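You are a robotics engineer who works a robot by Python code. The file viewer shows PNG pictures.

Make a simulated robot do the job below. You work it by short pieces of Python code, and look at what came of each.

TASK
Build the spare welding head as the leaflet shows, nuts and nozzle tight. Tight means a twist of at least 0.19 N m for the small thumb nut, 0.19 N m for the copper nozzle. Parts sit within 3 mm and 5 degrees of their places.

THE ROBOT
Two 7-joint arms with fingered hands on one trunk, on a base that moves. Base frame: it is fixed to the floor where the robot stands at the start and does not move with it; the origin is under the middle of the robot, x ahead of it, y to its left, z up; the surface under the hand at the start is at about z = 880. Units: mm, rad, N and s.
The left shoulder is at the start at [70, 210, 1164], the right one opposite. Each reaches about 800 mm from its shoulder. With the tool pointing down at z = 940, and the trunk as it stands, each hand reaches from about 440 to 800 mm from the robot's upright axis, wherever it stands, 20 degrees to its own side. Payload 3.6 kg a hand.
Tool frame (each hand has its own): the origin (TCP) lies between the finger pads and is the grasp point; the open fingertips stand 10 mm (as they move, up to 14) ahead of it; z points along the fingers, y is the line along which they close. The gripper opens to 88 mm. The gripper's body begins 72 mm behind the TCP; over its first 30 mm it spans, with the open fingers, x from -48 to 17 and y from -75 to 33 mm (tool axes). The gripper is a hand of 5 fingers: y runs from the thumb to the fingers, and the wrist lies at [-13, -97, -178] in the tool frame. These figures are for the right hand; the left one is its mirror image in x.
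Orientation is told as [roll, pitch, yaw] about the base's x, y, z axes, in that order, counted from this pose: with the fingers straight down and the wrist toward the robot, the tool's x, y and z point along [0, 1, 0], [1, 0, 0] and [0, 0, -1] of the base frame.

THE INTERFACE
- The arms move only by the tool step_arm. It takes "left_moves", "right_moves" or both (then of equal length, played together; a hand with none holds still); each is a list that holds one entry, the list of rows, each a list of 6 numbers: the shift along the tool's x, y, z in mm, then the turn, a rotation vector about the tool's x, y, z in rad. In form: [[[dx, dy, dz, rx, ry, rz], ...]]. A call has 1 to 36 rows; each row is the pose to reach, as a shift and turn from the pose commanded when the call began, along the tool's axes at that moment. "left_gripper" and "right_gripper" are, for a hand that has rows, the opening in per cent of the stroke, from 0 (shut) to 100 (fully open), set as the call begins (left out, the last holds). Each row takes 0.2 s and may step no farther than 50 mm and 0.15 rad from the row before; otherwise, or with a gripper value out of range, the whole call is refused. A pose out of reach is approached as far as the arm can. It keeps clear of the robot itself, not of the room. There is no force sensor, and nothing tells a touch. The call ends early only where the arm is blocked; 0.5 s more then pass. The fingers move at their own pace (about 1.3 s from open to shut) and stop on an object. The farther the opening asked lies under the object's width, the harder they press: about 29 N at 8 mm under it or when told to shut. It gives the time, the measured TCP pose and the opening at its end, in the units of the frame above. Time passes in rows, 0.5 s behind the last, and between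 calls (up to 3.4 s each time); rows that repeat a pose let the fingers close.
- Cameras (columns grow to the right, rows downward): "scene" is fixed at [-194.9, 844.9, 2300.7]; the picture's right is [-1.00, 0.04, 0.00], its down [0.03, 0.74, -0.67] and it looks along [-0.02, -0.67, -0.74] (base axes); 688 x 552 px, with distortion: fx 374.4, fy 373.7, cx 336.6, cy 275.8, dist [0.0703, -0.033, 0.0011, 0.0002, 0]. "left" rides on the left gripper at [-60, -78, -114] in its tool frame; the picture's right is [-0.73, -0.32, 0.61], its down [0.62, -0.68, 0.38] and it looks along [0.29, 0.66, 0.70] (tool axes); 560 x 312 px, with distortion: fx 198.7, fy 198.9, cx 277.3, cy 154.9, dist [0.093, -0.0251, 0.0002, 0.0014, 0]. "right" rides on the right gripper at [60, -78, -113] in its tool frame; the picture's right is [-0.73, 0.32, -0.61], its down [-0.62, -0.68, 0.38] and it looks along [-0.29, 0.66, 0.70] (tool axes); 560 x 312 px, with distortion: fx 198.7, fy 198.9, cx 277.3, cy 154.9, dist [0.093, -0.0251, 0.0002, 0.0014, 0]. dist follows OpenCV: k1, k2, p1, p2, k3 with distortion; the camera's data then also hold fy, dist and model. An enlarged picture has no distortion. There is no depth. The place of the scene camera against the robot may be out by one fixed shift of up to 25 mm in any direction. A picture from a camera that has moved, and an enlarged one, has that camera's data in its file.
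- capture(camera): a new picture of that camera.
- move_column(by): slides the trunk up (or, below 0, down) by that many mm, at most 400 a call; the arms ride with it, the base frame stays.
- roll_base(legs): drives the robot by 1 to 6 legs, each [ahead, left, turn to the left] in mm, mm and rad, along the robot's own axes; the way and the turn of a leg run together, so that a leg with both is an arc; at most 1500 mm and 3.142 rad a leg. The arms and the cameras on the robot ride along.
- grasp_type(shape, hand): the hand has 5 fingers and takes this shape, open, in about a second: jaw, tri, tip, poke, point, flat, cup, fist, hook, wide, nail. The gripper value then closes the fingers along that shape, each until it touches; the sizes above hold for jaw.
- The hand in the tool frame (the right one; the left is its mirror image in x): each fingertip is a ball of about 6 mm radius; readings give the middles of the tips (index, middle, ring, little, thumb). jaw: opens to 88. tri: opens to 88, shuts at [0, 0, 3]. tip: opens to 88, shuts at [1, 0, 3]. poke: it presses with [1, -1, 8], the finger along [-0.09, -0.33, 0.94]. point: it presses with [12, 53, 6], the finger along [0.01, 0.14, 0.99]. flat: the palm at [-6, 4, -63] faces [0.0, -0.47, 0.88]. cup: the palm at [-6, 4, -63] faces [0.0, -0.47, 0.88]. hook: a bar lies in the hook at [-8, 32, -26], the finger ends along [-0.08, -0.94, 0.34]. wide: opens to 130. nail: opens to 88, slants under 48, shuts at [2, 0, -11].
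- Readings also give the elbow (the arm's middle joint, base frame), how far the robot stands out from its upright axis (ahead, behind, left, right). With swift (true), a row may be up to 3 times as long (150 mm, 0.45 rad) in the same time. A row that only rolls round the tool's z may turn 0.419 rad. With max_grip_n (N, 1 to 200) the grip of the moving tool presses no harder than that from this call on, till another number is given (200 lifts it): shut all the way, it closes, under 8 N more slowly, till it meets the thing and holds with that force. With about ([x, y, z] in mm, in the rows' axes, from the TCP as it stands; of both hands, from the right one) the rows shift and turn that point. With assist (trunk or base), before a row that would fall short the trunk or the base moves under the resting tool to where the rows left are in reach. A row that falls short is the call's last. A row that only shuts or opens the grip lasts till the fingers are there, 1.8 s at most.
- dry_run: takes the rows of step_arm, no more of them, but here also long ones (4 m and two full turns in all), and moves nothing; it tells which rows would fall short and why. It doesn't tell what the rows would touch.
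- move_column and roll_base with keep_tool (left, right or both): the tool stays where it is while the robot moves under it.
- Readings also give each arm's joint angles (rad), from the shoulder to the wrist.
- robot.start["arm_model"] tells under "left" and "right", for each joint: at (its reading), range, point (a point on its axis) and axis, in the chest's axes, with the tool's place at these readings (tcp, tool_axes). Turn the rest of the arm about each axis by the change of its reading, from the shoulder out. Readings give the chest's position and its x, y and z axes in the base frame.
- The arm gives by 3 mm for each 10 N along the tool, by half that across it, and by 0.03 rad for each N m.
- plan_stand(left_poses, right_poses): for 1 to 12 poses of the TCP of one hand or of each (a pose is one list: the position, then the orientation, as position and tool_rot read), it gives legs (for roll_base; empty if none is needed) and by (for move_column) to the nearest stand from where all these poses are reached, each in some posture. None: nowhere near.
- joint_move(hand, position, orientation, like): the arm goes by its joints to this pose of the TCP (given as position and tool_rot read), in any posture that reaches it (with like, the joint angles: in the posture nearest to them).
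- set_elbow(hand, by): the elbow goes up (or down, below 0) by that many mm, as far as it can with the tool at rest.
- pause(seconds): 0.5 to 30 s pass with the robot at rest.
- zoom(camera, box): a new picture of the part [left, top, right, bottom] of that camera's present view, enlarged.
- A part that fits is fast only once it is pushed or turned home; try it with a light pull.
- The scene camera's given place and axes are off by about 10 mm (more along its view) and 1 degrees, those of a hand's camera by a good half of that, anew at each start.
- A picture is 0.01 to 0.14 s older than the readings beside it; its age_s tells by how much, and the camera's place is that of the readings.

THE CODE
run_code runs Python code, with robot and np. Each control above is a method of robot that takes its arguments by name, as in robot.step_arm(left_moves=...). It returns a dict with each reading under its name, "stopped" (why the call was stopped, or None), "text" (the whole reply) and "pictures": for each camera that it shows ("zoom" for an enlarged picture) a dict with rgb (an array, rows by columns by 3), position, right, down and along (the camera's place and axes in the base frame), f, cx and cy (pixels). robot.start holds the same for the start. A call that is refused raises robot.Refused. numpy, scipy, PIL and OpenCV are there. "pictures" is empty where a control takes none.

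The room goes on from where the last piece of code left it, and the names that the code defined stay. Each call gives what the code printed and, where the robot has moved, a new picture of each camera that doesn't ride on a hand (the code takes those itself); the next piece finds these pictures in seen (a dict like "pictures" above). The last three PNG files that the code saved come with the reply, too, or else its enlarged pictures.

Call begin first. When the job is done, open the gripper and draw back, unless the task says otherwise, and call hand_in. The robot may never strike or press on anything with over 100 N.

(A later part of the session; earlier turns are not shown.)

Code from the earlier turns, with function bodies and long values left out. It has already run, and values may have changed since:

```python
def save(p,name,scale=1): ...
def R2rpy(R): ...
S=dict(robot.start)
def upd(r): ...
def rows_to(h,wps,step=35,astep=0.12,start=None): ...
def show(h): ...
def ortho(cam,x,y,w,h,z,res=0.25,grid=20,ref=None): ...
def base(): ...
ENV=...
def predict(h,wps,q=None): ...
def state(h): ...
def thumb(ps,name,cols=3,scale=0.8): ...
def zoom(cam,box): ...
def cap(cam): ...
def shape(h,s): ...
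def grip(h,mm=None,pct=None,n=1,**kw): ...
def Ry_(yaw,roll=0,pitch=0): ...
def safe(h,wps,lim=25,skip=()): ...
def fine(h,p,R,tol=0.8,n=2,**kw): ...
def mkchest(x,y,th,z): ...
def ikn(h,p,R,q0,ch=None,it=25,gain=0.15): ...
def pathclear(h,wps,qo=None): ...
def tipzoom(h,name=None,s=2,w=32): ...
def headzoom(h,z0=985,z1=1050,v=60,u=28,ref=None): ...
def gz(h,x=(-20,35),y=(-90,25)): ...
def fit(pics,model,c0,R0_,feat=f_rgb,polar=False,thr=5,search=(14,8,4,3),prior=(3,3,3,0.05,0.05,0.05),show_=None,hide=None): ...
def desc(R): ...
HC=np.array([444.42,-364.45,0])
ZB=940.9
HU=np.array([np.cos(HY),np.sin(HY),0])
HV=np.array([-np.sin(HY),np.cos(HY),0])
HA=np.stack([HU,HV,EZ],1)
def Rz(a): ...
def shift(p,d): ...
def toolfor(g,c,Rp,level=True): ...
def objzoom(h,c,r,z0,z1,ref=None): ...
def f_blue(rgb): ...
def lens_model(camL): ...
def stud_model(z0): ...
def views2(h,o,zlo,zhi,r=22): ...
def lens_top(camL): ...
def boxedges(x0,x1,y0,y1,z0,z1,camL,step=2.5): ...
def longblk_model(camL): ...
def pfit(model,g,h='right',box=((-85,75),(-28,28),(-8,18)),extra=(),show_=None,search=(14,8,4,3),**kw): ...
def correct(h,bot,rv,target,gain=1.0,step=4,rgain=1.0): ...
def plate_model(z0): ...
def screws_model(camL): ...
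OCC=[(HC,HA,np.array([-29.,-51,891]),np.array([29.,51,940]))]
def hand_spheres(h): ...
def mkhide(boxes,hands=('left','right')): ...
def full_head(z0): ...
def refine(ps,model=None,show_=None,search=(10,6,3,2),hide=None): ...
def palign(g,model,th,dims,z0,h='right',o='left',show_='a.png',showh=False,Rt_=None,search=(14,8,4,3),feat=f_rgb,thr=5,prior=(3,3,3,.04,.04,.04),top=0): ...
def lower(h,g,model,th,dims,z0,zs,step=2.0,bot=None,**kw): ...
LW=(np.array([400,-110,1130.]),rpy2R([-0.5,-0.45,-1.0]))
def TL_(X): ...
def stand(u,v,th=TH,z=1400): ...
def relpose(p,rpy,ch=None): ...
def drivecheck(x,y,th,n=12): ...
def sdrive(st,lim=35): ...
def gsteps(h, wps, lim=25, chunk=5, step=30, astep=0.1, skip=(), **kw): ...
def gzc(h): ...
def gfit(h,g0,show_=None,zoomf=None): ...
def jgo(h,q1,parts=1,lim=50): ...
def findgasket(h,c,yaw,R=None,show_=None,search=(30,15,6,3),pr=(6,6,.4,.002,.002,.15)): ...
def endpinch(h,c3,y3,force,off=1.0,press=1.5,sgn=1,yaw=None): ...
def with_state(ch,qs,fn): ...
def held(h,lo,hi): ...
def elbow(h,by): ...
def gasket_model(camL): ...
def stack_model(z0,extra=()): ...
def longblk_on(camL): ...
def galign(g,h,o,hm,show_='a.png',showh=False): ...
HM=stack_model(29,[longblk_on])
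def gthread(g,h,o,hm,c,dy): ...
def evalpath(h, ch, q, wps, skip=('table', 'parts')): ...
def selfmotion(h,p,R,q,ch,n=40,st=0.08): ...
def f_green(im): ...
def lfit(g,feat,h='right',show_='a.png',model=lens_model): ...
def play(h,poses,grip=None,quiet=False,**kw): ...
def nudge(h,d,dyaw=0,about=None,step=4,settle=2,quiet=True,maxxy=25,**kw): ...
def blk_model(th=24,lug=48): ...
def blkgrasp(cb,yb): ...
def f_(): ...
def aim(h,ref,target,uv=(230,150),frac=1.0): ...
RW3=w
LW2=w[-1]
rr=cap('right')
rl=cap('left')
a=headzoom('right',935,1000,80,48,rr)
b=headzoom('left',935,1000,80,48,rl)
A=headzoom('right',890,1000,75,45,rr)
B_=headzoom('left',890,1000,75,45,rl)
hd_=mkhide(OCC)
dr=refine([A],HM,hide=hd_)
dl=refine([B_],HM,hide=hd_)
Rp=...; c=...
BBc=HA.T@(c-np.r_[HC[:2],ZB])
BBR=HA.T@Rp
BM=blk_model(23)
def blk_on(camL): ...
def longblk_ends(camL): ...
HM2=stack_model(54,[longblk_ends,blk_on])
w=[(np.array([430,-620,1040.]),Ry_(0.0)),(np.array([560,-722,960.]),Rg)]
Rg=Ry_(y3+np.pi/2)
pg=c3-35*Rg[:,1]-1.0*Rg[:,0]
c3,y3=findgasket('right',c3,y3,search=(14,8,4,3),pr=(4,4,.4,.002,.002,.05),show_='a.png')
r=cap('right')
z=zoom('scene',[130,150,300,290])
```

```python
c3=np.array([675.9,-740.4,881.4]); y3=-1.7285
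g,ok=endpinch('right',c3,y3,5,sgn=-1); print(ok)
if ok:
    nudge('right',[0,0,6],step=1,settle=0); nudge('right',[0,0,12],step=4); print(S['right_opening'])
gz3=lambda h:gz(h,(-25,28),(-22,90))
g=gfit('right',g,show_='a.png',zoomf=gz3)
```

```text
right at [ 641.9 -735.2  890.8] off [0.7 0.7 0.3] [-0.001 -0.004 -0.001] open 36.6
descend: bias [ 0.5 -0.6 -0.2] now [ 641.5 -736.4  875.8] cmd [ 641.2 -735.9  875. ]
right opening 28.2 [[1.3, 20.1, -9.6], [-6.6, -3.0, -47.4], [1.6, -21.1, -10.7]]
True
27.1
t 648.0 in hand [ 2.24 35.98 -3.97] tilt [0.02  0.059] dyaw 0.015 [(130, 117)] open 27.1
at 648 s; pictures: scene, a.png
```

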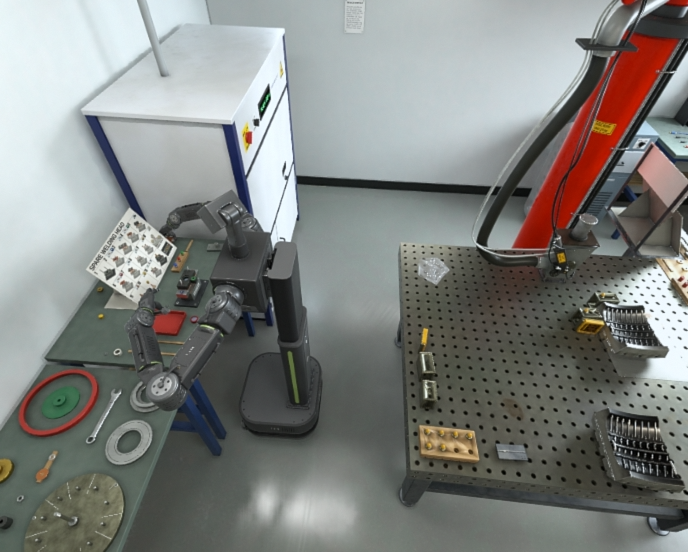

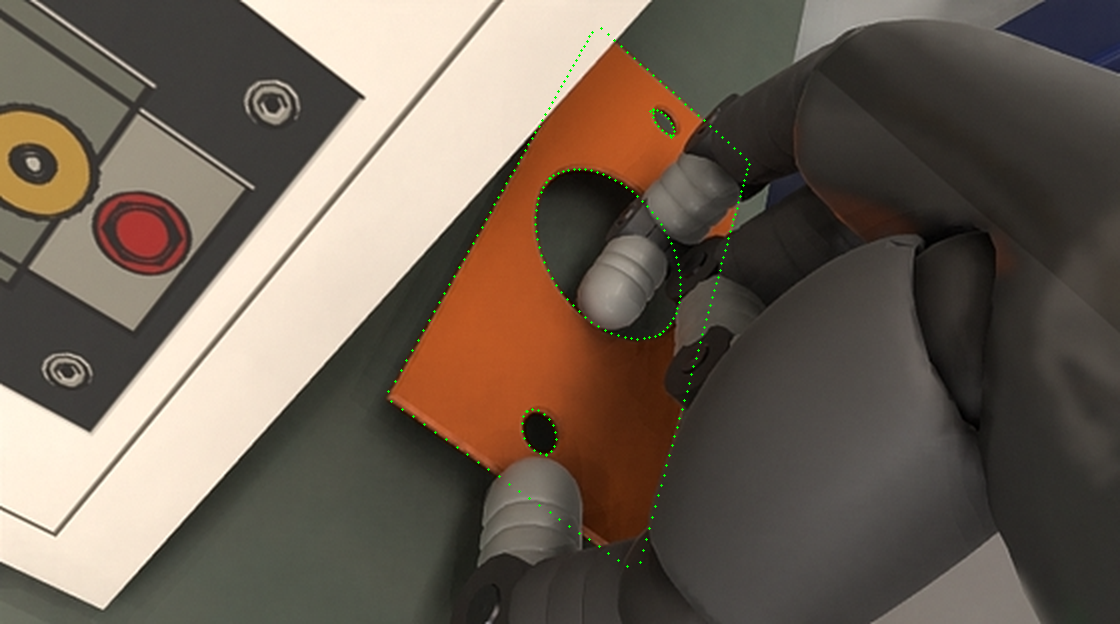

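```python
held('right',24,31)
# gasket frame at the head: nearest of HA / HA turned half a turn
Rp_t=Rz(y3+(1.44+0.158)); Rp_t=HA if Rp_t[:,0]@HU>0 else HA@Rz(np.pi)
pt,Rt=toolfor(g,np.r_[HC[:2],1040],Rp_t,level=False); print(pt,R2rpy(Rt))
w=[(np.array([600,-731,915.]),Rg),(np.array([480,-705,955.]),Rg),(np.array([440,-600,1020.]),Ry_(0.55)),(np.array([432,-520,1048.]),Ry_(1.15)),(pt+[0,0,5],Rt)]
print(pathclear('right',w),predict('right',w)['q'])
ok=gsteps('right',w,lim=5,chunk=7,step=26,astep=0.1,skip=('parts','table')); held('right',24,31)
g=gfit('right',g,show_='a.png',zoomf=gz3)
```

```text
opening 27.1 t 648.0
[ 442.203 -400.357 1035.384] [ 0.062 -0.014  1.454]
({'table': 10, 'cab': 28, 'wall': 205, 'leaf': 17, 'head': 83, 'tray': 147, 'parts': -35, 'studL': 19, 'studR': 5, 'blk1': 57, 'gusL': 167, 'gusR': 73, 'blk2': 32, 'lug': 41, 'arm': 185, 'torso': 201, 'headcam': 217}, np.float64(0.1)) [ 1.65  1.17 -1.76  2.02  2.09 -1.02 -0.88]
right t 656.0 pos [ 443.3 -399.7 1041.6] rpy [ 0.062 -0.015  1.451] open 0.0 err [1.1 0.7 1.2] [ 0.001  0.    -0.003]
   [1.555, 1.171, -1.658, 2.028, 2.049, -1.044, -0.857] {'cab': (48, 'upper'), 'studL': (42, 'fing'), 'studR': (34, 'fing'), 'blk2': (56, 'fing'), 'lug': (66, 'fing')}
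  opening 0.0 t 656.0
Traceback (most recent call last):
  File "code153", line 7, in <module>
    ok=gsteps('right',w,lim=5,chunk=7,step=26,astep=0.1,skip=('parts','table')); held('right',24,31)
                                                                                 ~~~~^^^^^^^^^^^^^^^
  File "code109", line 3, in held
    o=S[h+'_opening']; print('  opening',o,'t',S['t']); assert lo<o<hi,'lost it'
                                                               ^^^^^^^
AssertionError: lost it
at 656 s; pictures: scene
```

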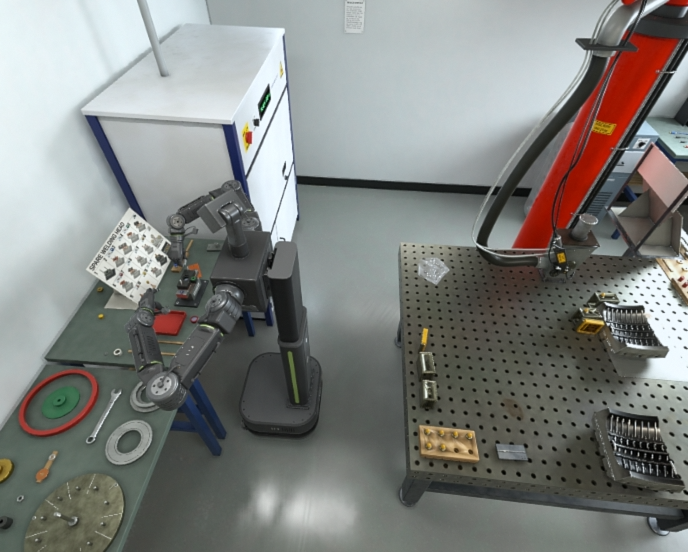

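```python
save(zoom('scene',[140,215,240,315]),'a.png',1.3)
grip('right',36,max_grip_n=200)
gsteps('right',[(np.array([430,-470,1070.]),Ry_(1.0)),(np.array([400,-580,1040.]),Ry_(0.4))],lim=15)
r=cap('right'); save(r,'b.png',2)
im,p=ortho('right',470,-560,330,260,881,res=0.4,ref=r); im.save('c.png')
```

```text
right opening 35.2 [[1.3, 25.0, -9.9], [-6.6, -2.6, -40.5], [1.2, -23.9, -11.7]]
right t 661.3 pos [ 402.7 -582.9 1040.1] rpy [ 0.004 -0.002  0.404] open 35.2 err [ 2.7 -2.9  0.1] [ 0.004 -0.     0.004]
   [1.531, 1.798, -1.62, 2.201, 1.623, -0.852, -0.154] {'cab': (68, 'fore')}
at 661 s; pictures: scene, a.png, b.png, c.png
```

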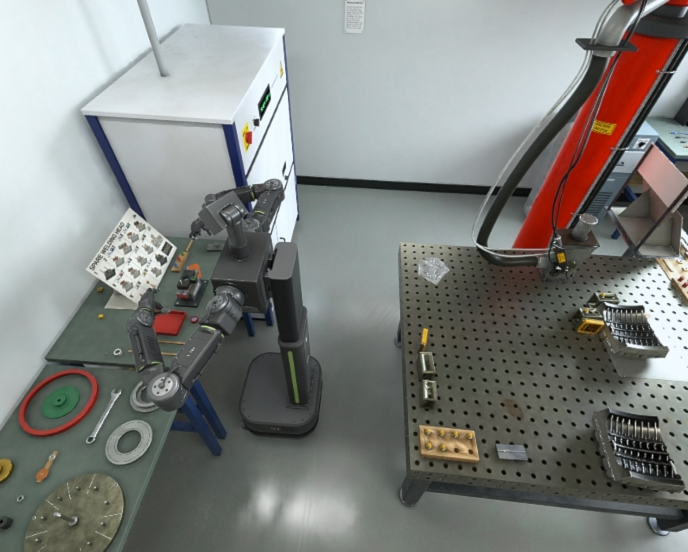

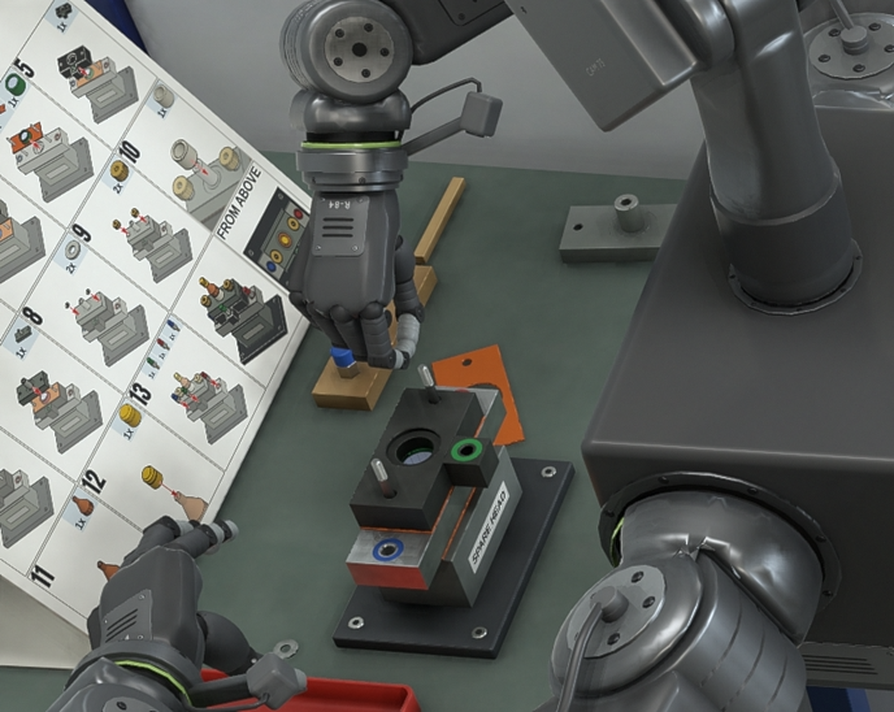

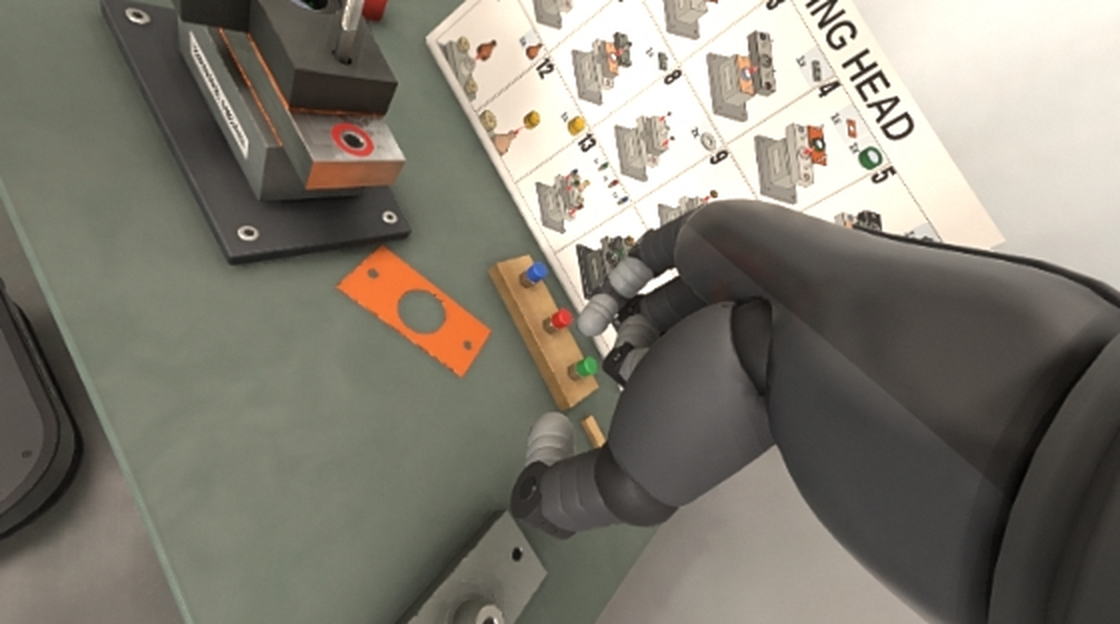

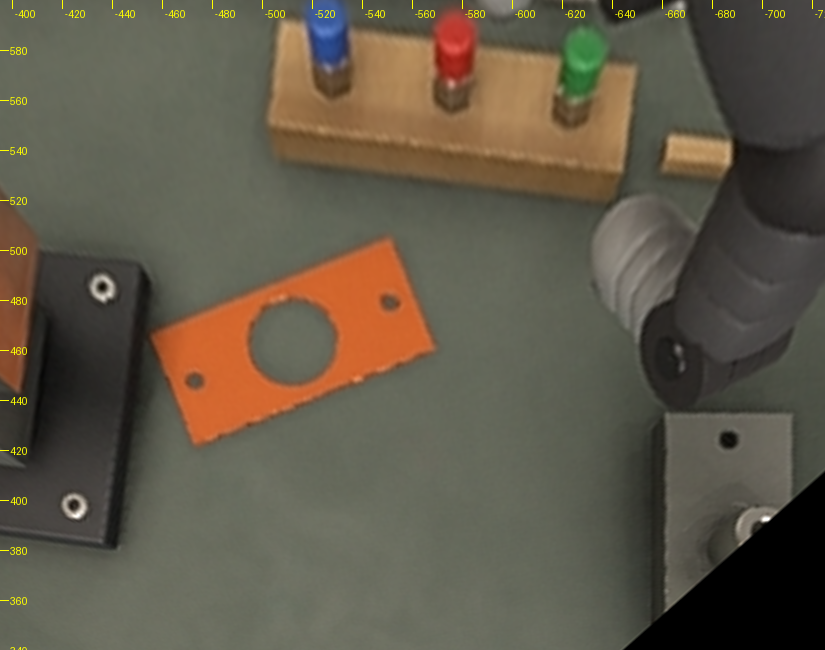

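```python
c3,y3=findgasket('right',[464,-512],1.96-np.pi/2)
Rg=Ry_(y3+np.pi/2); pg=c3-35*Rg[:,1]-1.0*Rg[:,0]; pg[2]=876.5
w=[(np.array([450,-575,1010.]),Ry_(1.2)),(pg+[0,0,70],Rg),(pg+[0,0,22],Rg)]
print(pathclear('right',w),predict('right',w))
gsteps('right',w,lim=15,skip=('parts','table'))
c3,y3=findgasket('right',c3,y3,search=(14,8,4,3),pr=(4,4,.4,.002,.002,.05),show_='a.png')
```

```text
gasket [ 463.932 -512.412  881.157] yaw 0.3820 tilt [0.001 0.001] [(267, 250)]
({'table': 5, 'cab': 29, 'wall': 328, 'leaf': 88, 'head': 61, 'tray': 205, 'parts': -33, 'studL': 155, 'studR': 76, 'blk1': 38, 'gusL': 200, 'gusR': 68, 'blk2': 63, 'lug': 117, 'arm': 311, 'torso': 230, 'headcam': 217}, np.float64(0.0)) {'q': array([ 1.37,  1.  , -1.81,  1.29,  2.23, -1.34, -1.98]), 'miss': np.float64(0.0), 'table': (27, 'fing'), 'cab': (29, 'upper'), 'wall': (328, 'fore'), 'leaf': (94, 'palm'), 'head': (66, 'fing'), 'tray': (215, 'fing'), 'parts': (-5, 'fing'), 'studL': (160, 'fing'), 'studR': (82, 'fing'), 'blk1': (42, 'fing'), 'gusL': (205, 'fing'), 'gusR': (68, 'fore'), 'blk2': (67, 'fing'), 'lug': (124, 'fing')}
right t 667.4 pos [ 478.3 -543.6  897.3] rpy [-0.006 -0.002  1.954] open 35.2 err [ 0.4  0.9 -1.2] [ 0.004 -0.005  0.001]
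   [1.415, 0.997, -1.901, 1.307, 2.271, -1.302, -2.004] {'table': (25, 'fing'), 'cab': (76, 'upper'), 'head': (63, 'fing'), 'parts': (-3, 'fing'), 'studR': (79, 'fing'), 'blk1': (40, 'fing'), 'gusR': (69, 'fore'), 'blk2': (70, 'fing')}
gasket [ 461.63  -512.305  881.297] yaw 0.3846 tilt [ 0.    -0.001] [(213, 199)]
at 667 s; pictures: scene, a.png
```

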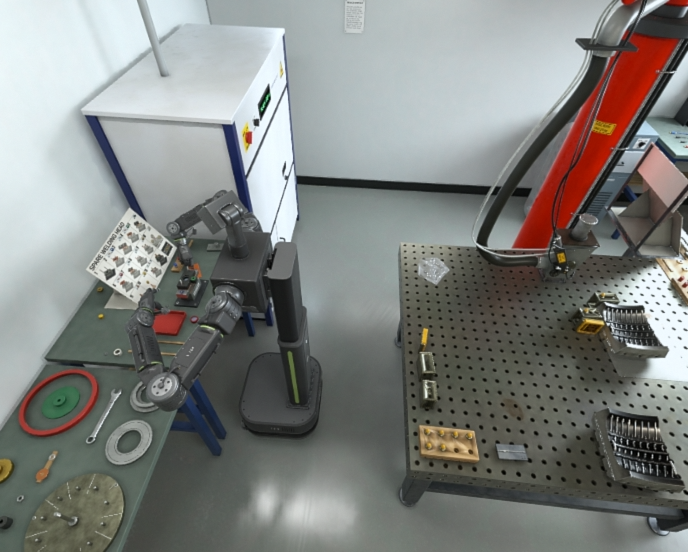

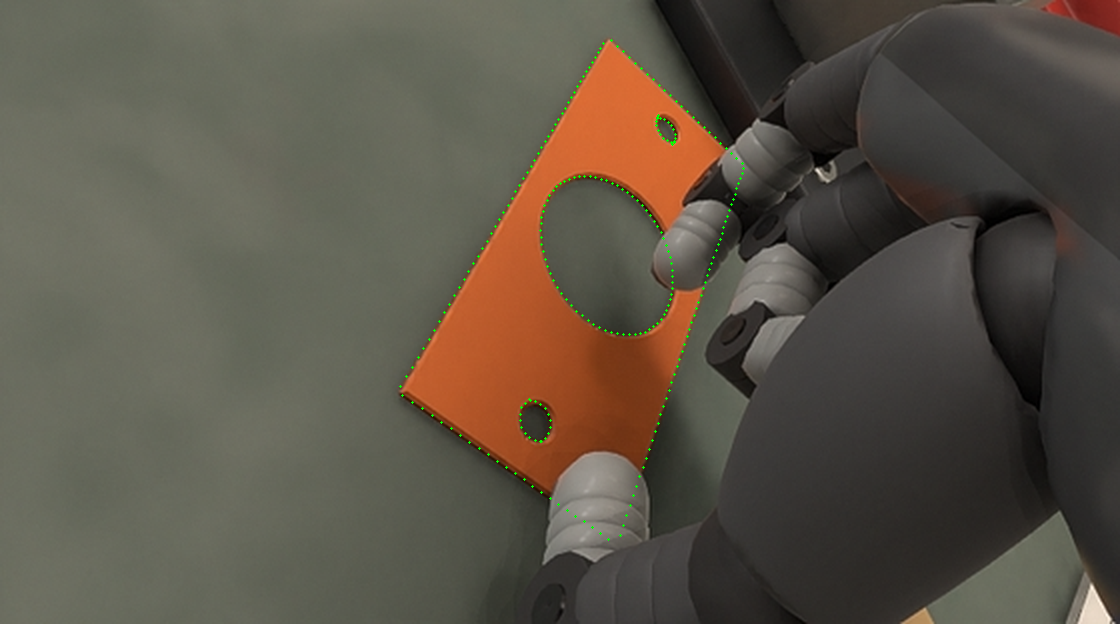

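```python
c3=np.array([462.0,-512.3,881.4]); y3=0.384
g,ok=endpinch('right',c3,y3,5,sgn=-1,press=2.0); print(ok)
zs=[tipzoom('right',w=28)]
if ok:
    nudge('right',[0,0,6],step=1,settle=1); print(S['right_opening'])
    for i in range(5):
        g=gfit('right',g,zoomf=gz3); zs.append(tipzoom('right',w=28)); print(np.array(S['right_fingertips'])[[0,4]].tolist())
        if i<4: upd(robot.pause(seconds=3))
thumb(zs,'a.png',3,0.9)
```

```text
right at [ 477.7 -546.6  889.1] off [ 1.7 -2.2 -1.4] [-0.005  0.004 -0.004] open 35.2
descend: bias [ 0.5 -1.8  1.4] now [ 474.7 -544.5  875.8] cmd [ 476.  -544.4  874.5]
right opening 29.5 [[1.0, 19.3, -10.5], [-7.3, -3.1, -45.5], [0.9, -20.8, -10.5]]
True
28.7
t 675.6 in hand [ 0.01 33.64 -4.84] tilt [-0.047 -0.003] dyaw 0.000 [(120, 114)] open 28.7
[[1.0, 19.3, -10.5], [0.9, -20.8, -10.5]]
t 678.6 in hand [ 0.11 33.64 -4.73] tilt [-0.051 -0.005] dyaw -0.000 [(121, 117)] open 28.7
[[1.0, 19.3, -10.5], [0.9, -20.8, -10.5]]
t 681.6 in hand [ 0.14 33.59 -4.76] tilt [-0.05  -0.004] dyaw 0.000 [(123, 118)] open 28.7
[[1.0, 19.3, -10.5], [0.9, -20.8, -10.5]]
t 684.6 in hand [ 0.12 33.6  -4.73] tilt [-0.05  -0.004] dyaw -0.000 [(122, 119)] open 28.7
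[[1.0, 19.3, -10.5], [0.9, -20.8, -10.5]]
t 687.6 in hand [ 0.11 33.66 -4.71] tilt [-0.051 -0.005] dyaw -0.000 [(122, 118)] open 28.7
[[1.0, 19.3, -10.5], [0.9, -20.8, -10.5]]
at 688 s; pictures: scene, a.png
```

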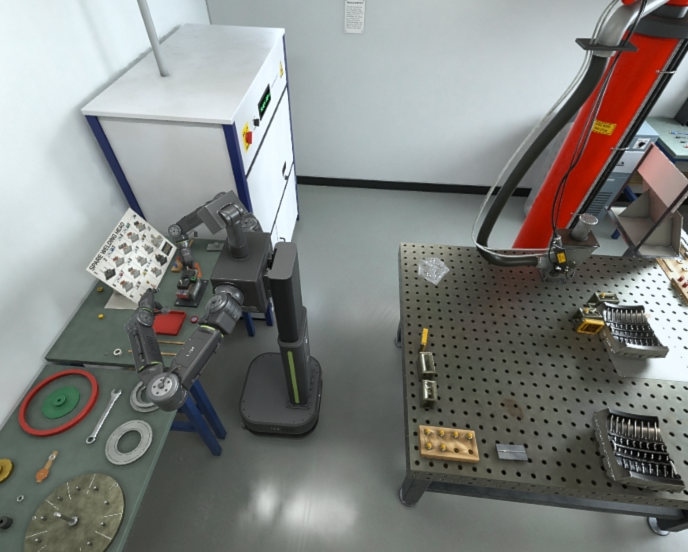

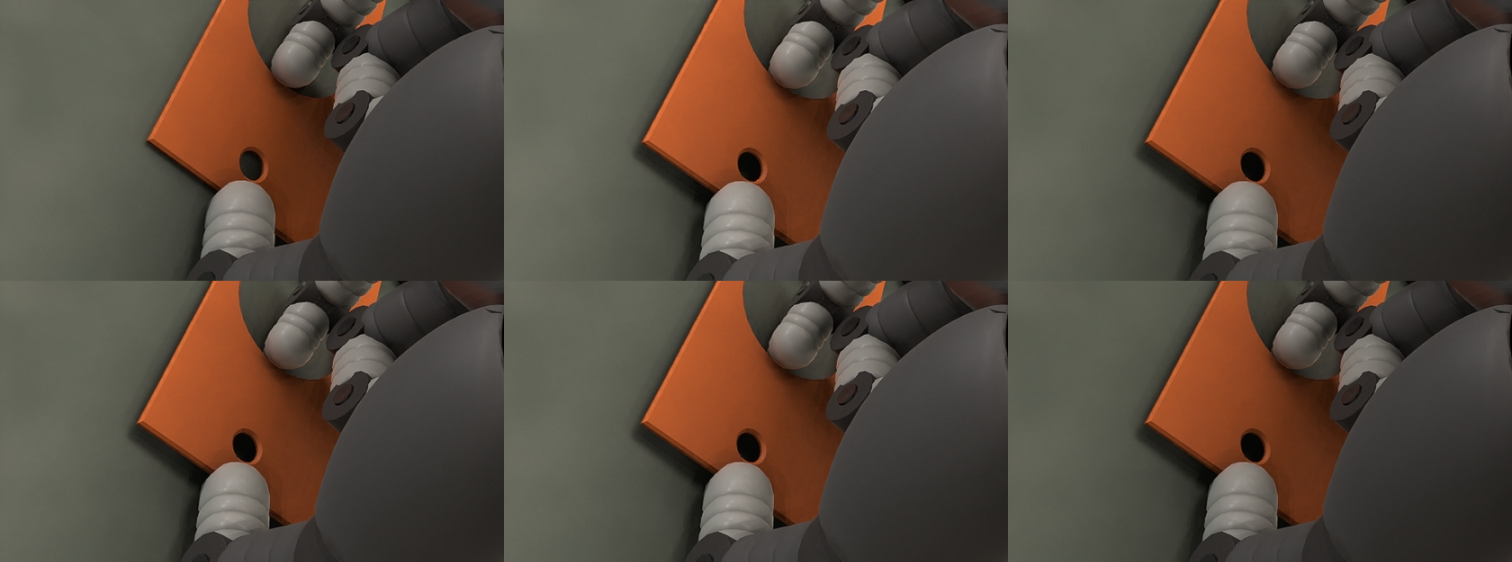

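```python
Rp_t=Rz(y3+(1.44-1.955)); Rp_t=HA if Rp_t[:,0]@HU>0 else HA@Rz(np.pi)
Rl_=Ry_(1.44)
ps=rows_to('right',[(np.array([470,-565,886.]),Ry_(1.85)),(np.array([440,-570,886.]),Rl_),(np.array([440,-590,890.]),Rl_),(np.array([430,-565,888.]),Rl_)],step=12,astep=0.08)
play('right',ps+[ps[-1]]*2); held('right',24,31)
g=gfit('right',g,zoomf=gz3,show_='a.png'); print(np.array(S['right_fingertips'])[[0,4]].tolist())
```

```text
right t 690.6 pos [ 428.9 -567.   889. ] rpy [0.003 0.004 1.44 ] open 28.4 err [-1.1 -2.   1. ] [-0.004  0.003 -0.   ]
  opening 28.4 t 690.6
t 690.6 in hand [-1.18 34.12 -5.26] tilt [-0.059  0.025] dyaw -0.019 [(123, 118)] open 28.4
[[1.0, 19.3, -10.5], [-0.1, -21.6, -11.2]]
at 691 s; pictures: scene, a.png
```

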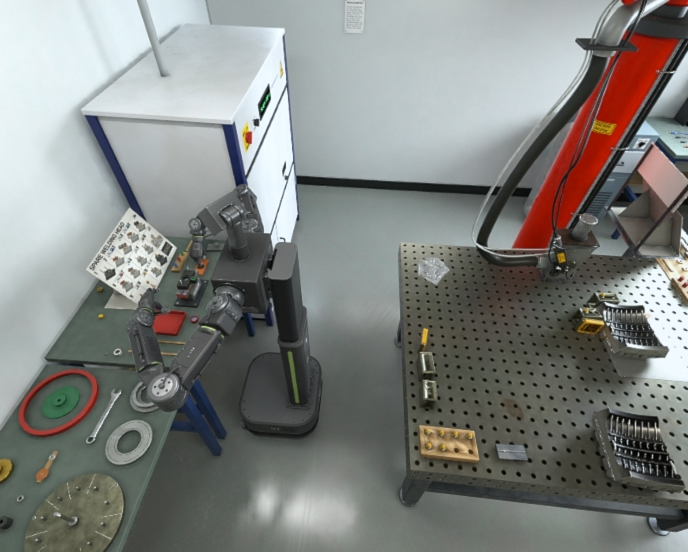

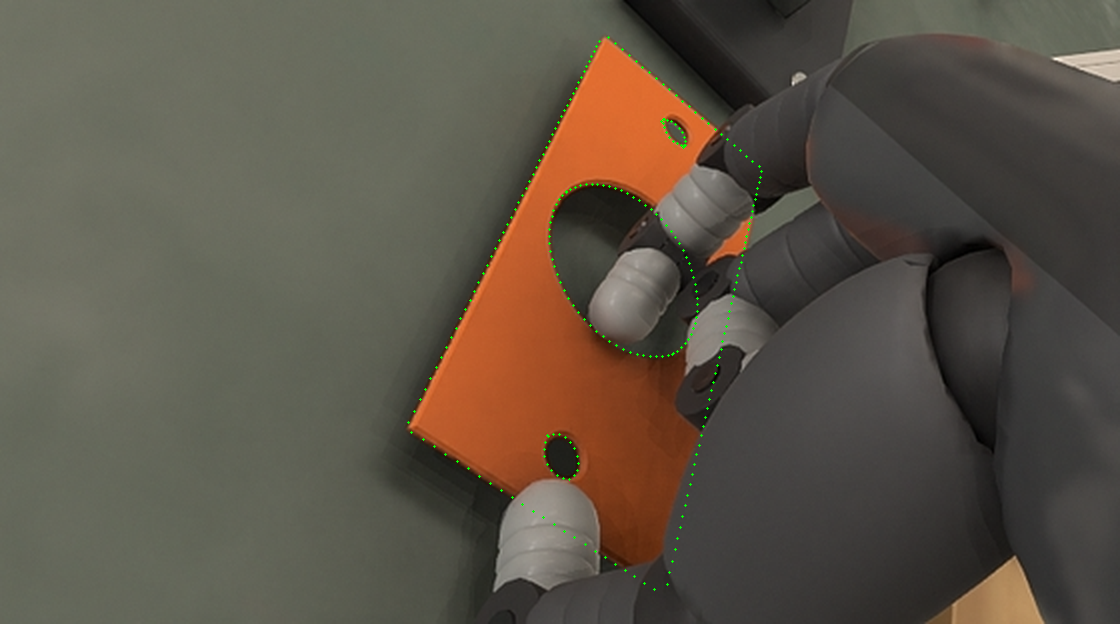

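```python
pt,Rt=toolfor(g,np.r_[HC[:2],1034],Rp_t,level=False); print(pt,R2rpy(Rt))
w=[(np.array([430,-560,900.]),Rl_,8),(np.array([430,-545,1015.]),Rl_,20),(np.array([432,-515,1040.]),Rt,18),(pt+[0,-15,6],Rt,18),(pt,Rt,8)]
assert safe('right',w,lim=10,skip=('parts','table'))
ps=rows_to('right',w,astep=0.06); print(len(ps)); play('right',ps+[ps[-1]]*2); held('right',24,31)
g=gfit('right',g,zoomf=gz3)
c,dy,g2=galign(g,'right','left',HM2,showh=True)
```

```text
[ 437.802 -397.89  1028.389] [ 0.065 -0.013  1.42 ]
20
right t 695.1 pos [ 438.3 -396.2 1027. ] rpy [ 0.071 -0.011  1.422] open 28.4 err [ 0.5  1.7 -1.4] [-0.001  0.006  0.002]
  opening 28.4 t 695.1
t 695.1 in hand [ 1.03 34.06 -6.88] tilt [-0.008 -0.028] dyaw 0.027 [(104, 89)] open 28.4
  cam shift [ 0.57 -0.23 -2.23] [(526, 371)]
  cam shift [-0.55  0.26  0.02] [(710, 524), (297, 218)]
centre [  -1.61   -0.   1033.93] yaw -0.1639 tilt [-0.004 -0.009] dyaw 0.0328 [(100, 90), (207, 191)] holes [array([  -0.22,   -0.24, 1034.32]), array([  -2.98,   -0.19, 1033.54])] open 28.4
at 695 s; pictures: scene, b.png, c.png, a.png
```

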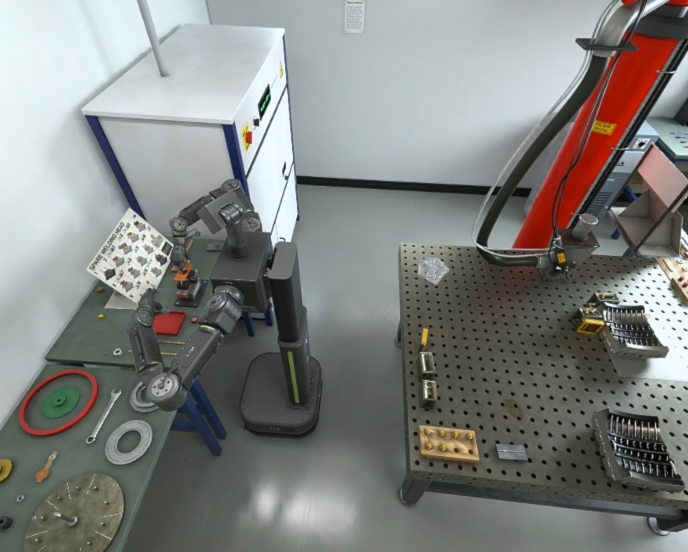

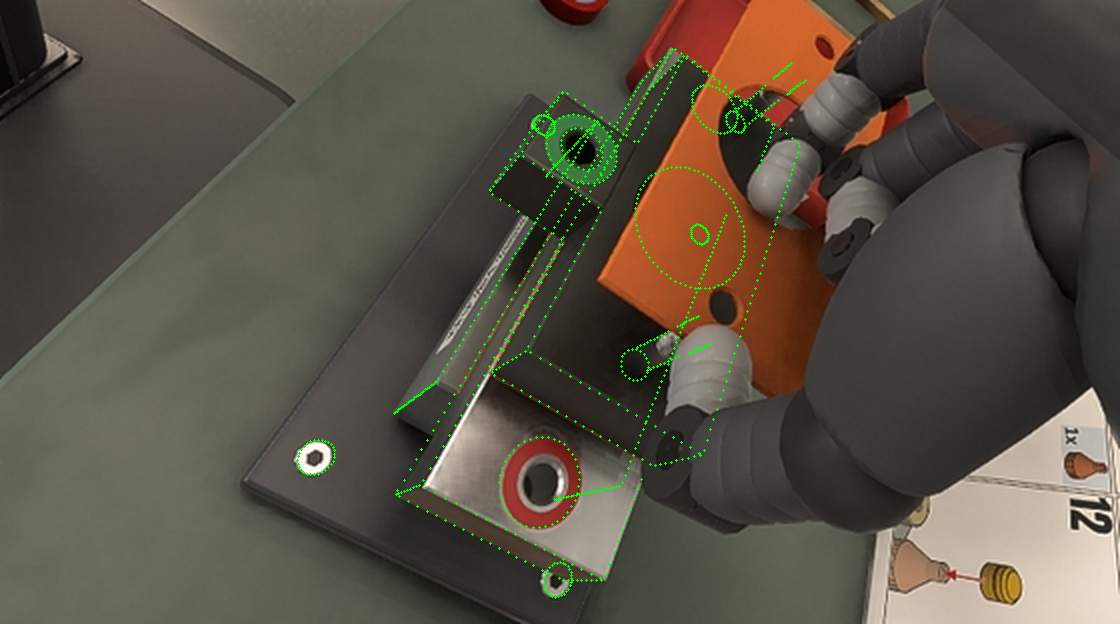

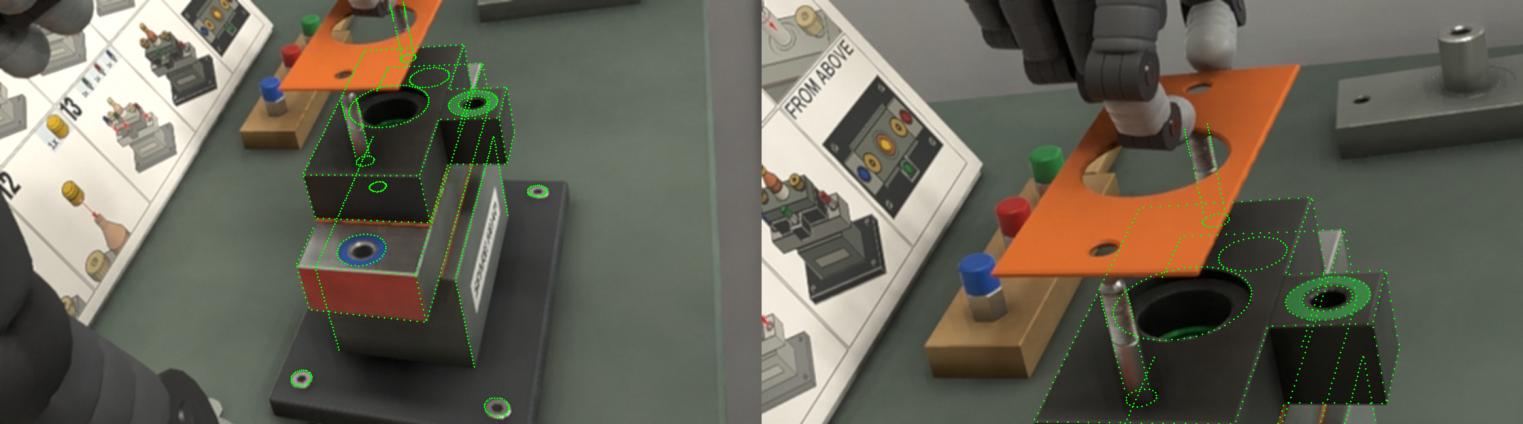

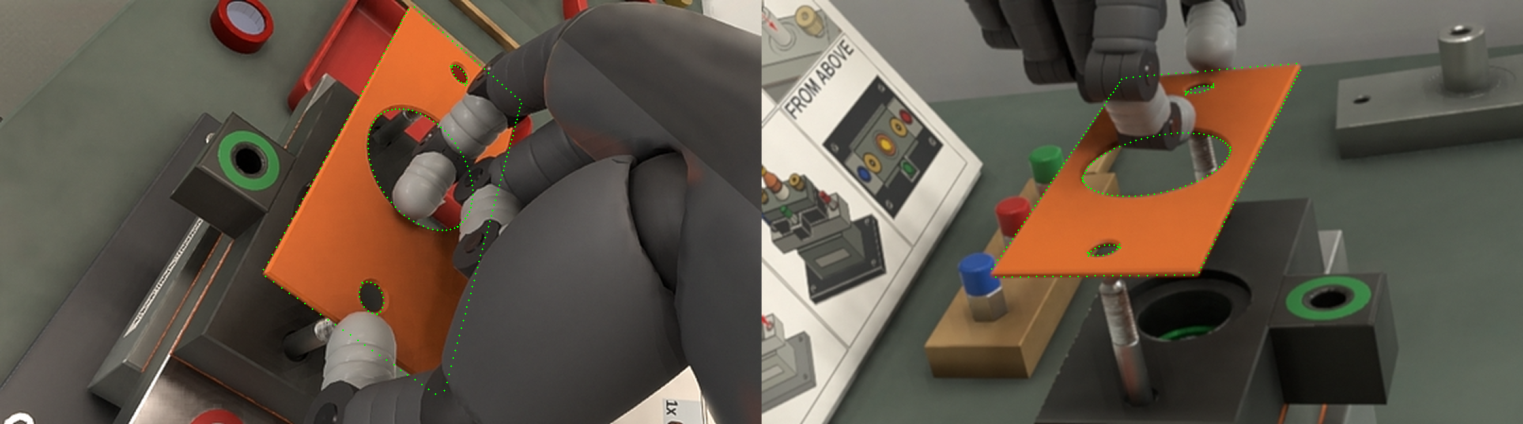

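```python
held('right',24,31)
c,dy,g2=gthread(g2,'right','left',HM2,c,dy); show('right'); print(S['right_fingertips'])
```

```text
opening 28.4 t 695.1
  cam shift [-0.08  0.03 -1.52] [(503, 363)]
  cam shift [-0.64  0.14 -0.01] [(689, 510), (308, 227)]
centre [   0.17   -0.55 1029.09] yaw -0.1333 tilt [-0.006 -0.007] dyaw 0.0022 [(102, 87), (207, 192)] holes [array([   0.33,   -0.52, 1029.42]), array([   0.15,   -0.52, 1028.77])] open 28.4
  cam shift [-1.43  0.18 -1.84] [(421, 285)]
  cam shift [-0.59 -0.14 -0.2 ] [(645, 466), (339, 238)]
centre [  -0.19   -0.44 1020.39] yaw -0.1345 tilt [-0.007 -0.009] dyaw 0.0034 [(90, 77), (194, 178)] holes [array([   0.01,   -0.46, 1020.79]), array([  -0.27,   -0.45, 1019.99])] open 28.4
right t 698.0 pos [ 439.  -396.  1014.3] rpy [ 0.072 -0.017  1.454] open 28.4 err [-1.5  2.  -0.6] [0.005 0.006 0.001]
[[2.6, 19.8, -11.1], [-7.5, -2.2, -48.2], [-21.6, -3.4, -53.7], [-30.7, -4.5, -59.3], [0.3, -21.8, -10.8]]
at 698 s; pictures: scene, a.png
```

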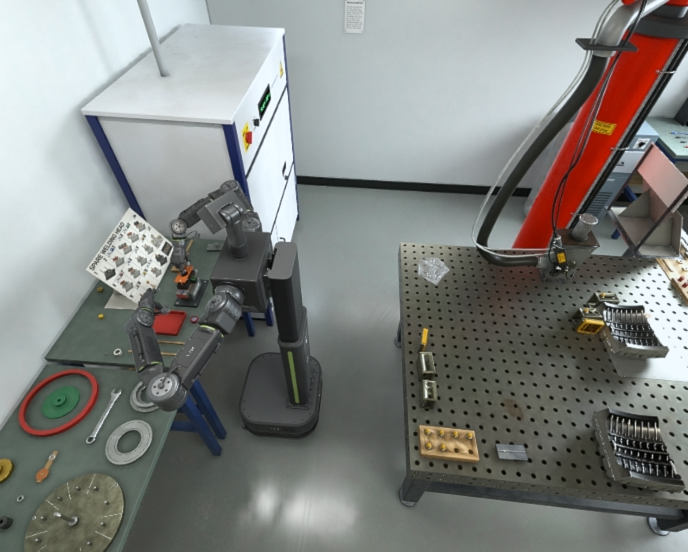

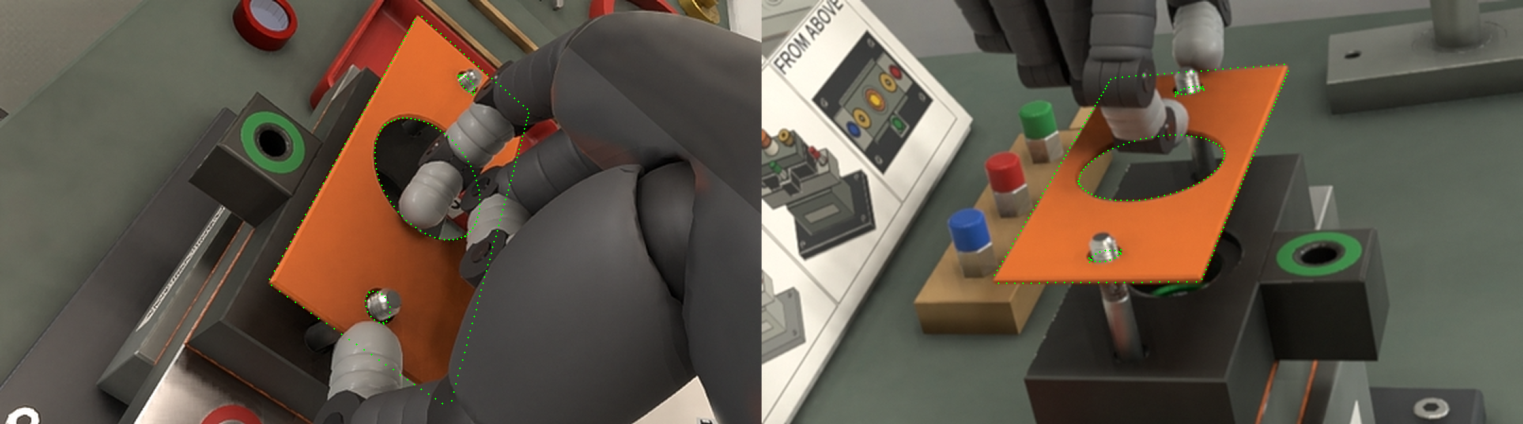

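```python
nudge('right',[0,0,-12],step=2.5); show('right'); print(S['right_opening'])
c,dy,g2=galign(g2,'right','left',HM2,show_=None)
if abs(c[2]-1008.4)<2.5:
    nudge('right',[0,0,997.5-c[2]],step=2.5); show('right')
    c,dy,g2=galign(g2,'right','left',HM2,show_='b.png')
grip('right',36,n=4)
nudge('right',[0,0,62],step=12)
gsteps('right',[(np.array([420,-470,1075.]),Ry_(1.0)),RW3],lim=15)
thumb([headzoom('right',965,1025,60,48),headzoom('left',965,1025,60,48)],'a.png',2,1.35)
```

```text
right t 699.5 pos [ 440.3 -398.4 1002.3] rpy [ 0.072 -0.017  1.454] open 28.2 err [-0.2 -0.4 -0.6] [0.005 0.006 0.001]
28.2
  cam shift [-0.62 -0.54 -1.67] [(516, 377)]
  cam shift [-0.52 -0.1  -0.22] [(643, 457), (390, 278)]
centre [  -0.53   -1.04 1007.85] yaw -0.1338 tilt [-0.005 -0.004] dyaw 0.0027 [(102, 82), (189, 170)] holes [array([  -0.28,   -1.1 , 1008.02]), array([  -0.5 ,   -1.1 , 1007.67])] open 28.2
right t 701.0 pos [ 440.  -398.4  993.3] rpy [ 0.072 -0.017  1.454] open 28.2 err [-0.5 -0.4  0.8] [0.005 0.006 0.001]
  cam shift [-1.17 -0.56 -1.35] [(425, 297)]
  cam shift [-0.53 -0.2  -0.34] [(608, 427), (393, 256)]
centre [ -0.3   -0.72 997.88] yaw -0.1313 tilt [-0.007 -0.003] dyaw 0.0002 [(106, 93), (185, 175)] holes [array([ -0.19,  -0.75, 998.04]), array([ -0.21,  -0.75, 997.72])] open 28.2
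right opening 35.2 [[1.8, 23.8, -10.9], [-6.4, -3.2, -40.2], [-0.2, -24.9, -10.7]]
right t 708.7 pos [ 387.3 -526.4 1089. ] rpy [ 0.226 -0.273  0.609] open 35.2 err [ 0.7 -0.1  0.3] [-0.002  0.001  0.003]
   [1.754, 1.869, -1.777, 2.194, 2.182, -0.855, -0.607] {'cab': (66, 'fore')}
at 709 s; pictures: scene, b.png, a.png
```

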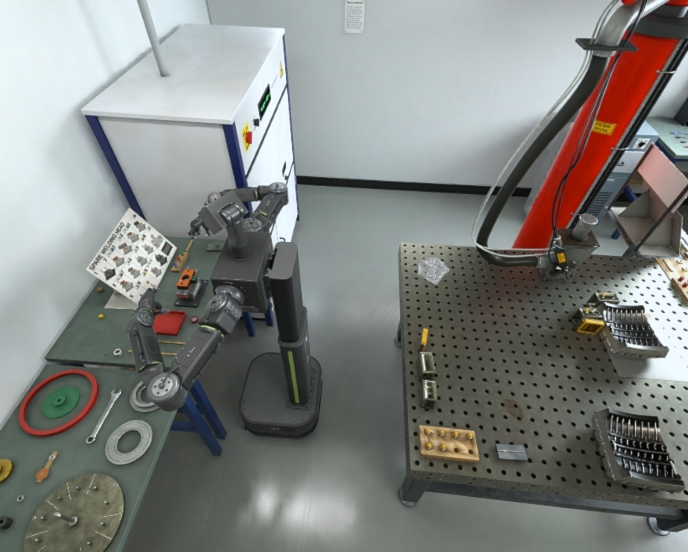

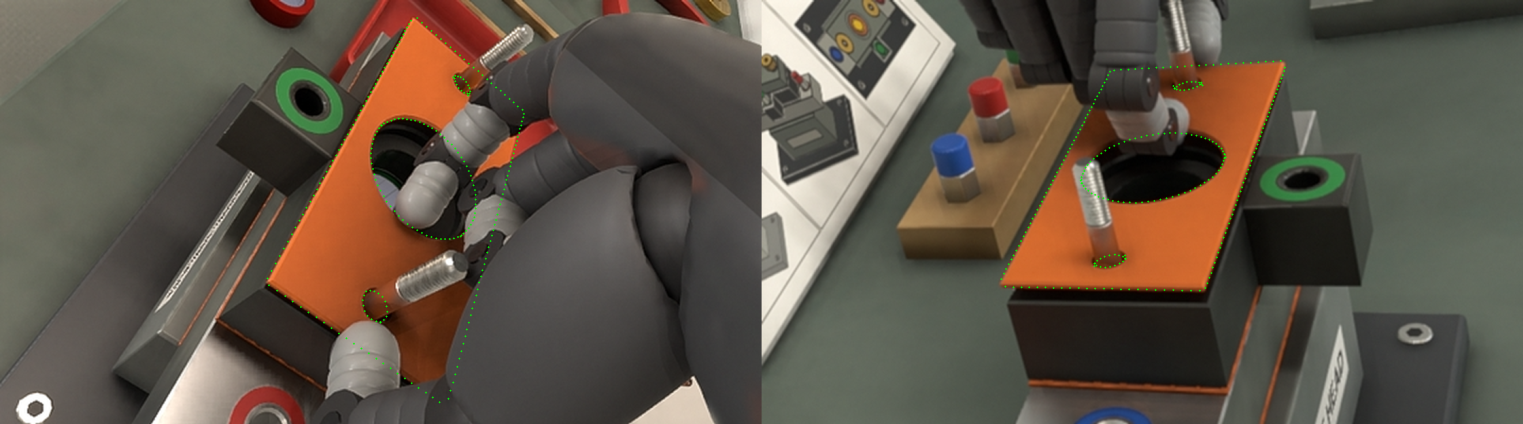

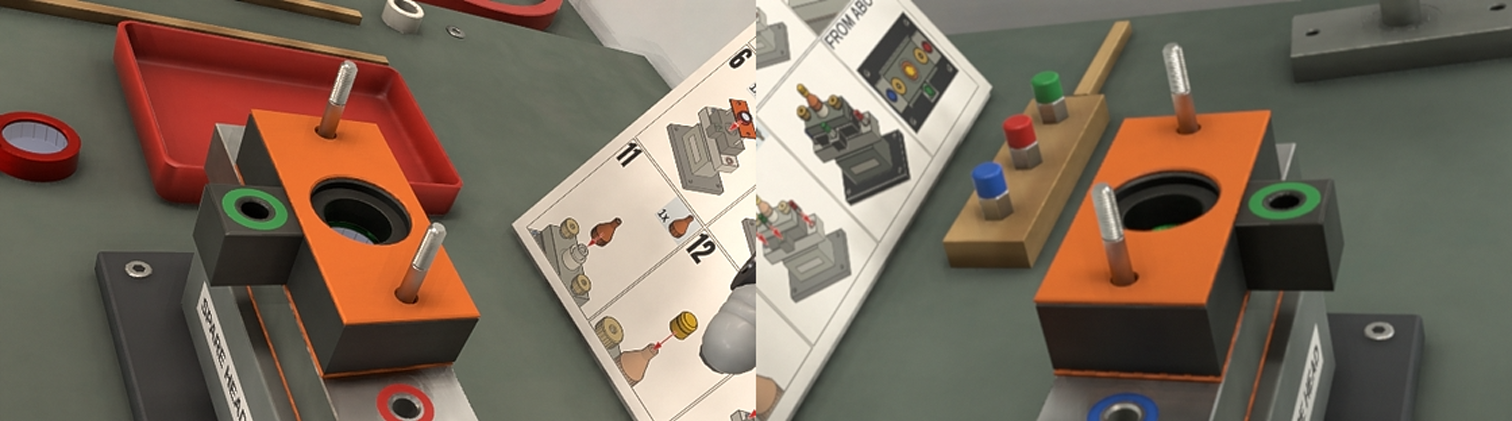

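```python
rl=cap('left'); im,p=ortho('left',430,-220,200,160,881,res=0.3,ref=rl); im.save('a.png')
RL=np.array([403,-200,892.])
q0=np.array(S['left_joint angles'])
for st in[(*base(),S['chest position'][2]),stand(-347,538,-0.115,1260),stand(-347,538,-0.115,1320)]:
    ch=mkchest(*st); q,ep,er=ikn('left',*LW2,q0,ch)
    r_=evalpath('left',ch,q,[(RL+[0,0,100],Ry_(-1.4)),(RL,Ry_(-1.4)),(RL+[0,0,150],Ry_(-1.3)),(np.r_[HC[:2],1050],Ry_(-0.98)),(np.r_[HC[:2],1003],Ry_(-0.98))])
    print(np.round(st,2),r_ and (r_[:3],r_[3][1].round(2),r_[3][-1].round(2)))
```

```text
[  59.3  -173.9    -0.11 1244.6 ] (({'head': 55, 'tray': -5, 'studL': 16, 'studR': 8, 'blk1': 30, 'blk2': 17, 'lug': 38}, 0.12, np.float64(0.6)), array([ 1.06,  0.73, -1.66,  2.17,  0.84, -0.82,  0.29]), array([ 1.44,  0.14, -1.65,  1.88,  0.88, -1.13,  1.01]))
[  -2.37 -171.14   -0.12 1260.  ] (({'head': 55, 'tray': -5, 'studL': 16, 'studR': 8, 'blk1': 30, 'blk2': 17, 'lug': 38}, 0.31, np.float64(0.65)), array([ 1.12,  0.68, -1.67,  1.94,  1.06, -0.71,  0.07]), array([ 1.38,  0.15, -1.62,  1.67,  0.94, -1.03,  0.79]))
[  -2.37 -171.14   -0.12 1320.  ] (({'head': 55, 'tray': -5, 'studL': 16, 'studR': 8, 'blk1': 30, 'blk2': 17, 'lug': 38}, 0.35, np.float64(0.56)), array([ 1.04,  0.62, -1.74,  1.79,  1.  , -0.59,  0.03]), array([ 1.22,  0.14, -1.61,  1.59,  0.8 , -0.98,  0.75]))
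at 709 s; pictures: a.png
```

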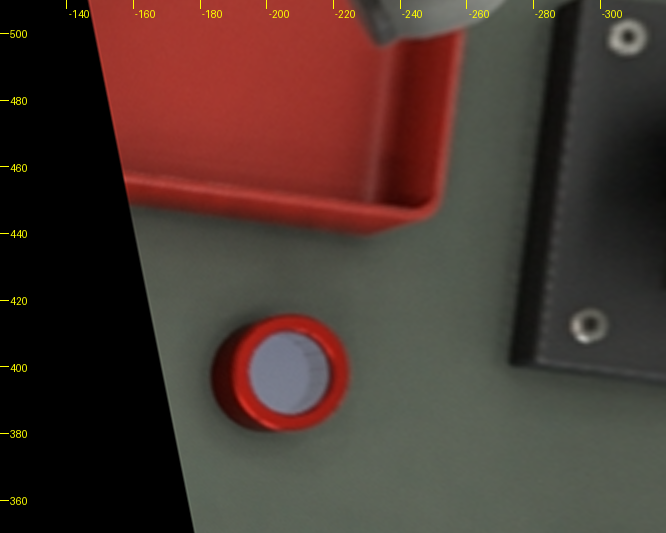

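```python
def f_red(im):
    im=im.astype(float); return (120*(im[...,0]-0.5*(im[...,1]+im[...,2]))/(im.sum(2)/3+25))[...,None].clip(-20,110)
shape('left','tri'); grip('left',46,max_grip_n=200)
RL=np.array([397.8,-200,879.8]); R=Ry_(-1.4)
gsteps('left',[(np.array([410,-170,1030.]),Ry_(-1.3,-0.1,-0.1)),(RL+[0,0,60],R)],lim=15,skip=('tray',))
z=objzoom('left',RL,30,880,905)
c,Rp,info=fit([z],lens_model,RL,np.eye(3),f_red,False,8,search=(24,12,6,3),prior=(6,6,0.3,.001,.001,.001),hide=mkhide([],('left',))); print(c,info); RL=c
fine('left',np.r_[RL[:2],915],R,n=1,step=15)
z=objzoom('left',RL,30,880,905)
c,Rp,info=fit([z],lens_model,RL,np.eye(3),f_red,False,8,search=(16,8,4,3),prior=(6,6,0.3,.001,.001,.001),show_='a.png',hide=mkhide([],('left',))); print(c,info); state('left'); print(S['left_fingertips'])
```

```text
left tri None 87.9 [[-7.0, 48.2, 1.7], [6.3, 49.7, 3.3], [20.7, -5.5, -44.2], [31.1, -6.8, -47.2], [-0.1, -50.3, 1.0]]
left opening 44.8 [[-7.4, 29.0, 3.2], [6.9, 28.6, 2.9], [-0.5, -28.9, 1.9]]
left t 715.2 pos [ 396.9 -201.5  937.9] rpy [ 0.     0.005 -1.396] open 45.0 err [-0.9 -1.5 -1.9] [0.005 0.001 0.004]
   [1.091, 0.747, -1.562, 2.295, 0.902, -0.951, 0.33] {'table': (66, 'fing'), 'head': (61, 'fing'), 'tray': (42, 'fing'), 'studL': (70, 'fing'), 'blk1': (31, 'fing'), 'blk2': (55, 'fing')}
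[ 397.751 -200.85   879.909] [(99, 87)]
left at [ 399.6 -201.2  914.6] off [ 1.8 -0.3 -0.4] [-0.002 -0.003 -0.005] open 45.0
[ 397.983 -200.789  880.115] [(90, 73)]
left q [1.056, 0.747, -1.604, 2.246, 0.848, -0.883, 0.302] elbow [386.5, 191.1, 1122.9] {'table': (45, 'fing'), 'cab': (546, 'fing'), 'wall': (509, 'fing'), 'leaf': (199, 'fing'), 'head': (55, 'fing'), 'tray': (20, 'fing'), 'parts': (276, 'fing'), 'studL': (69, 'fing'), 'studR': (148, 'fing'), 'blk1': (30, 'fing'), 'gusL': (246, 'fing'), 'gusR': (407, 'fing'), 'blk2': (56, 'fing'), 'lug': (92, 'fing')}
[[-7.4, 29.0, 3.2], [6.9, 28.6, 2.9], [20.8, -6.0, -45.8], [29.6, -6.9, -52.3], [-0.7, -30.2, 2.2]]
at 717 s; pictures: scene, a.png
```

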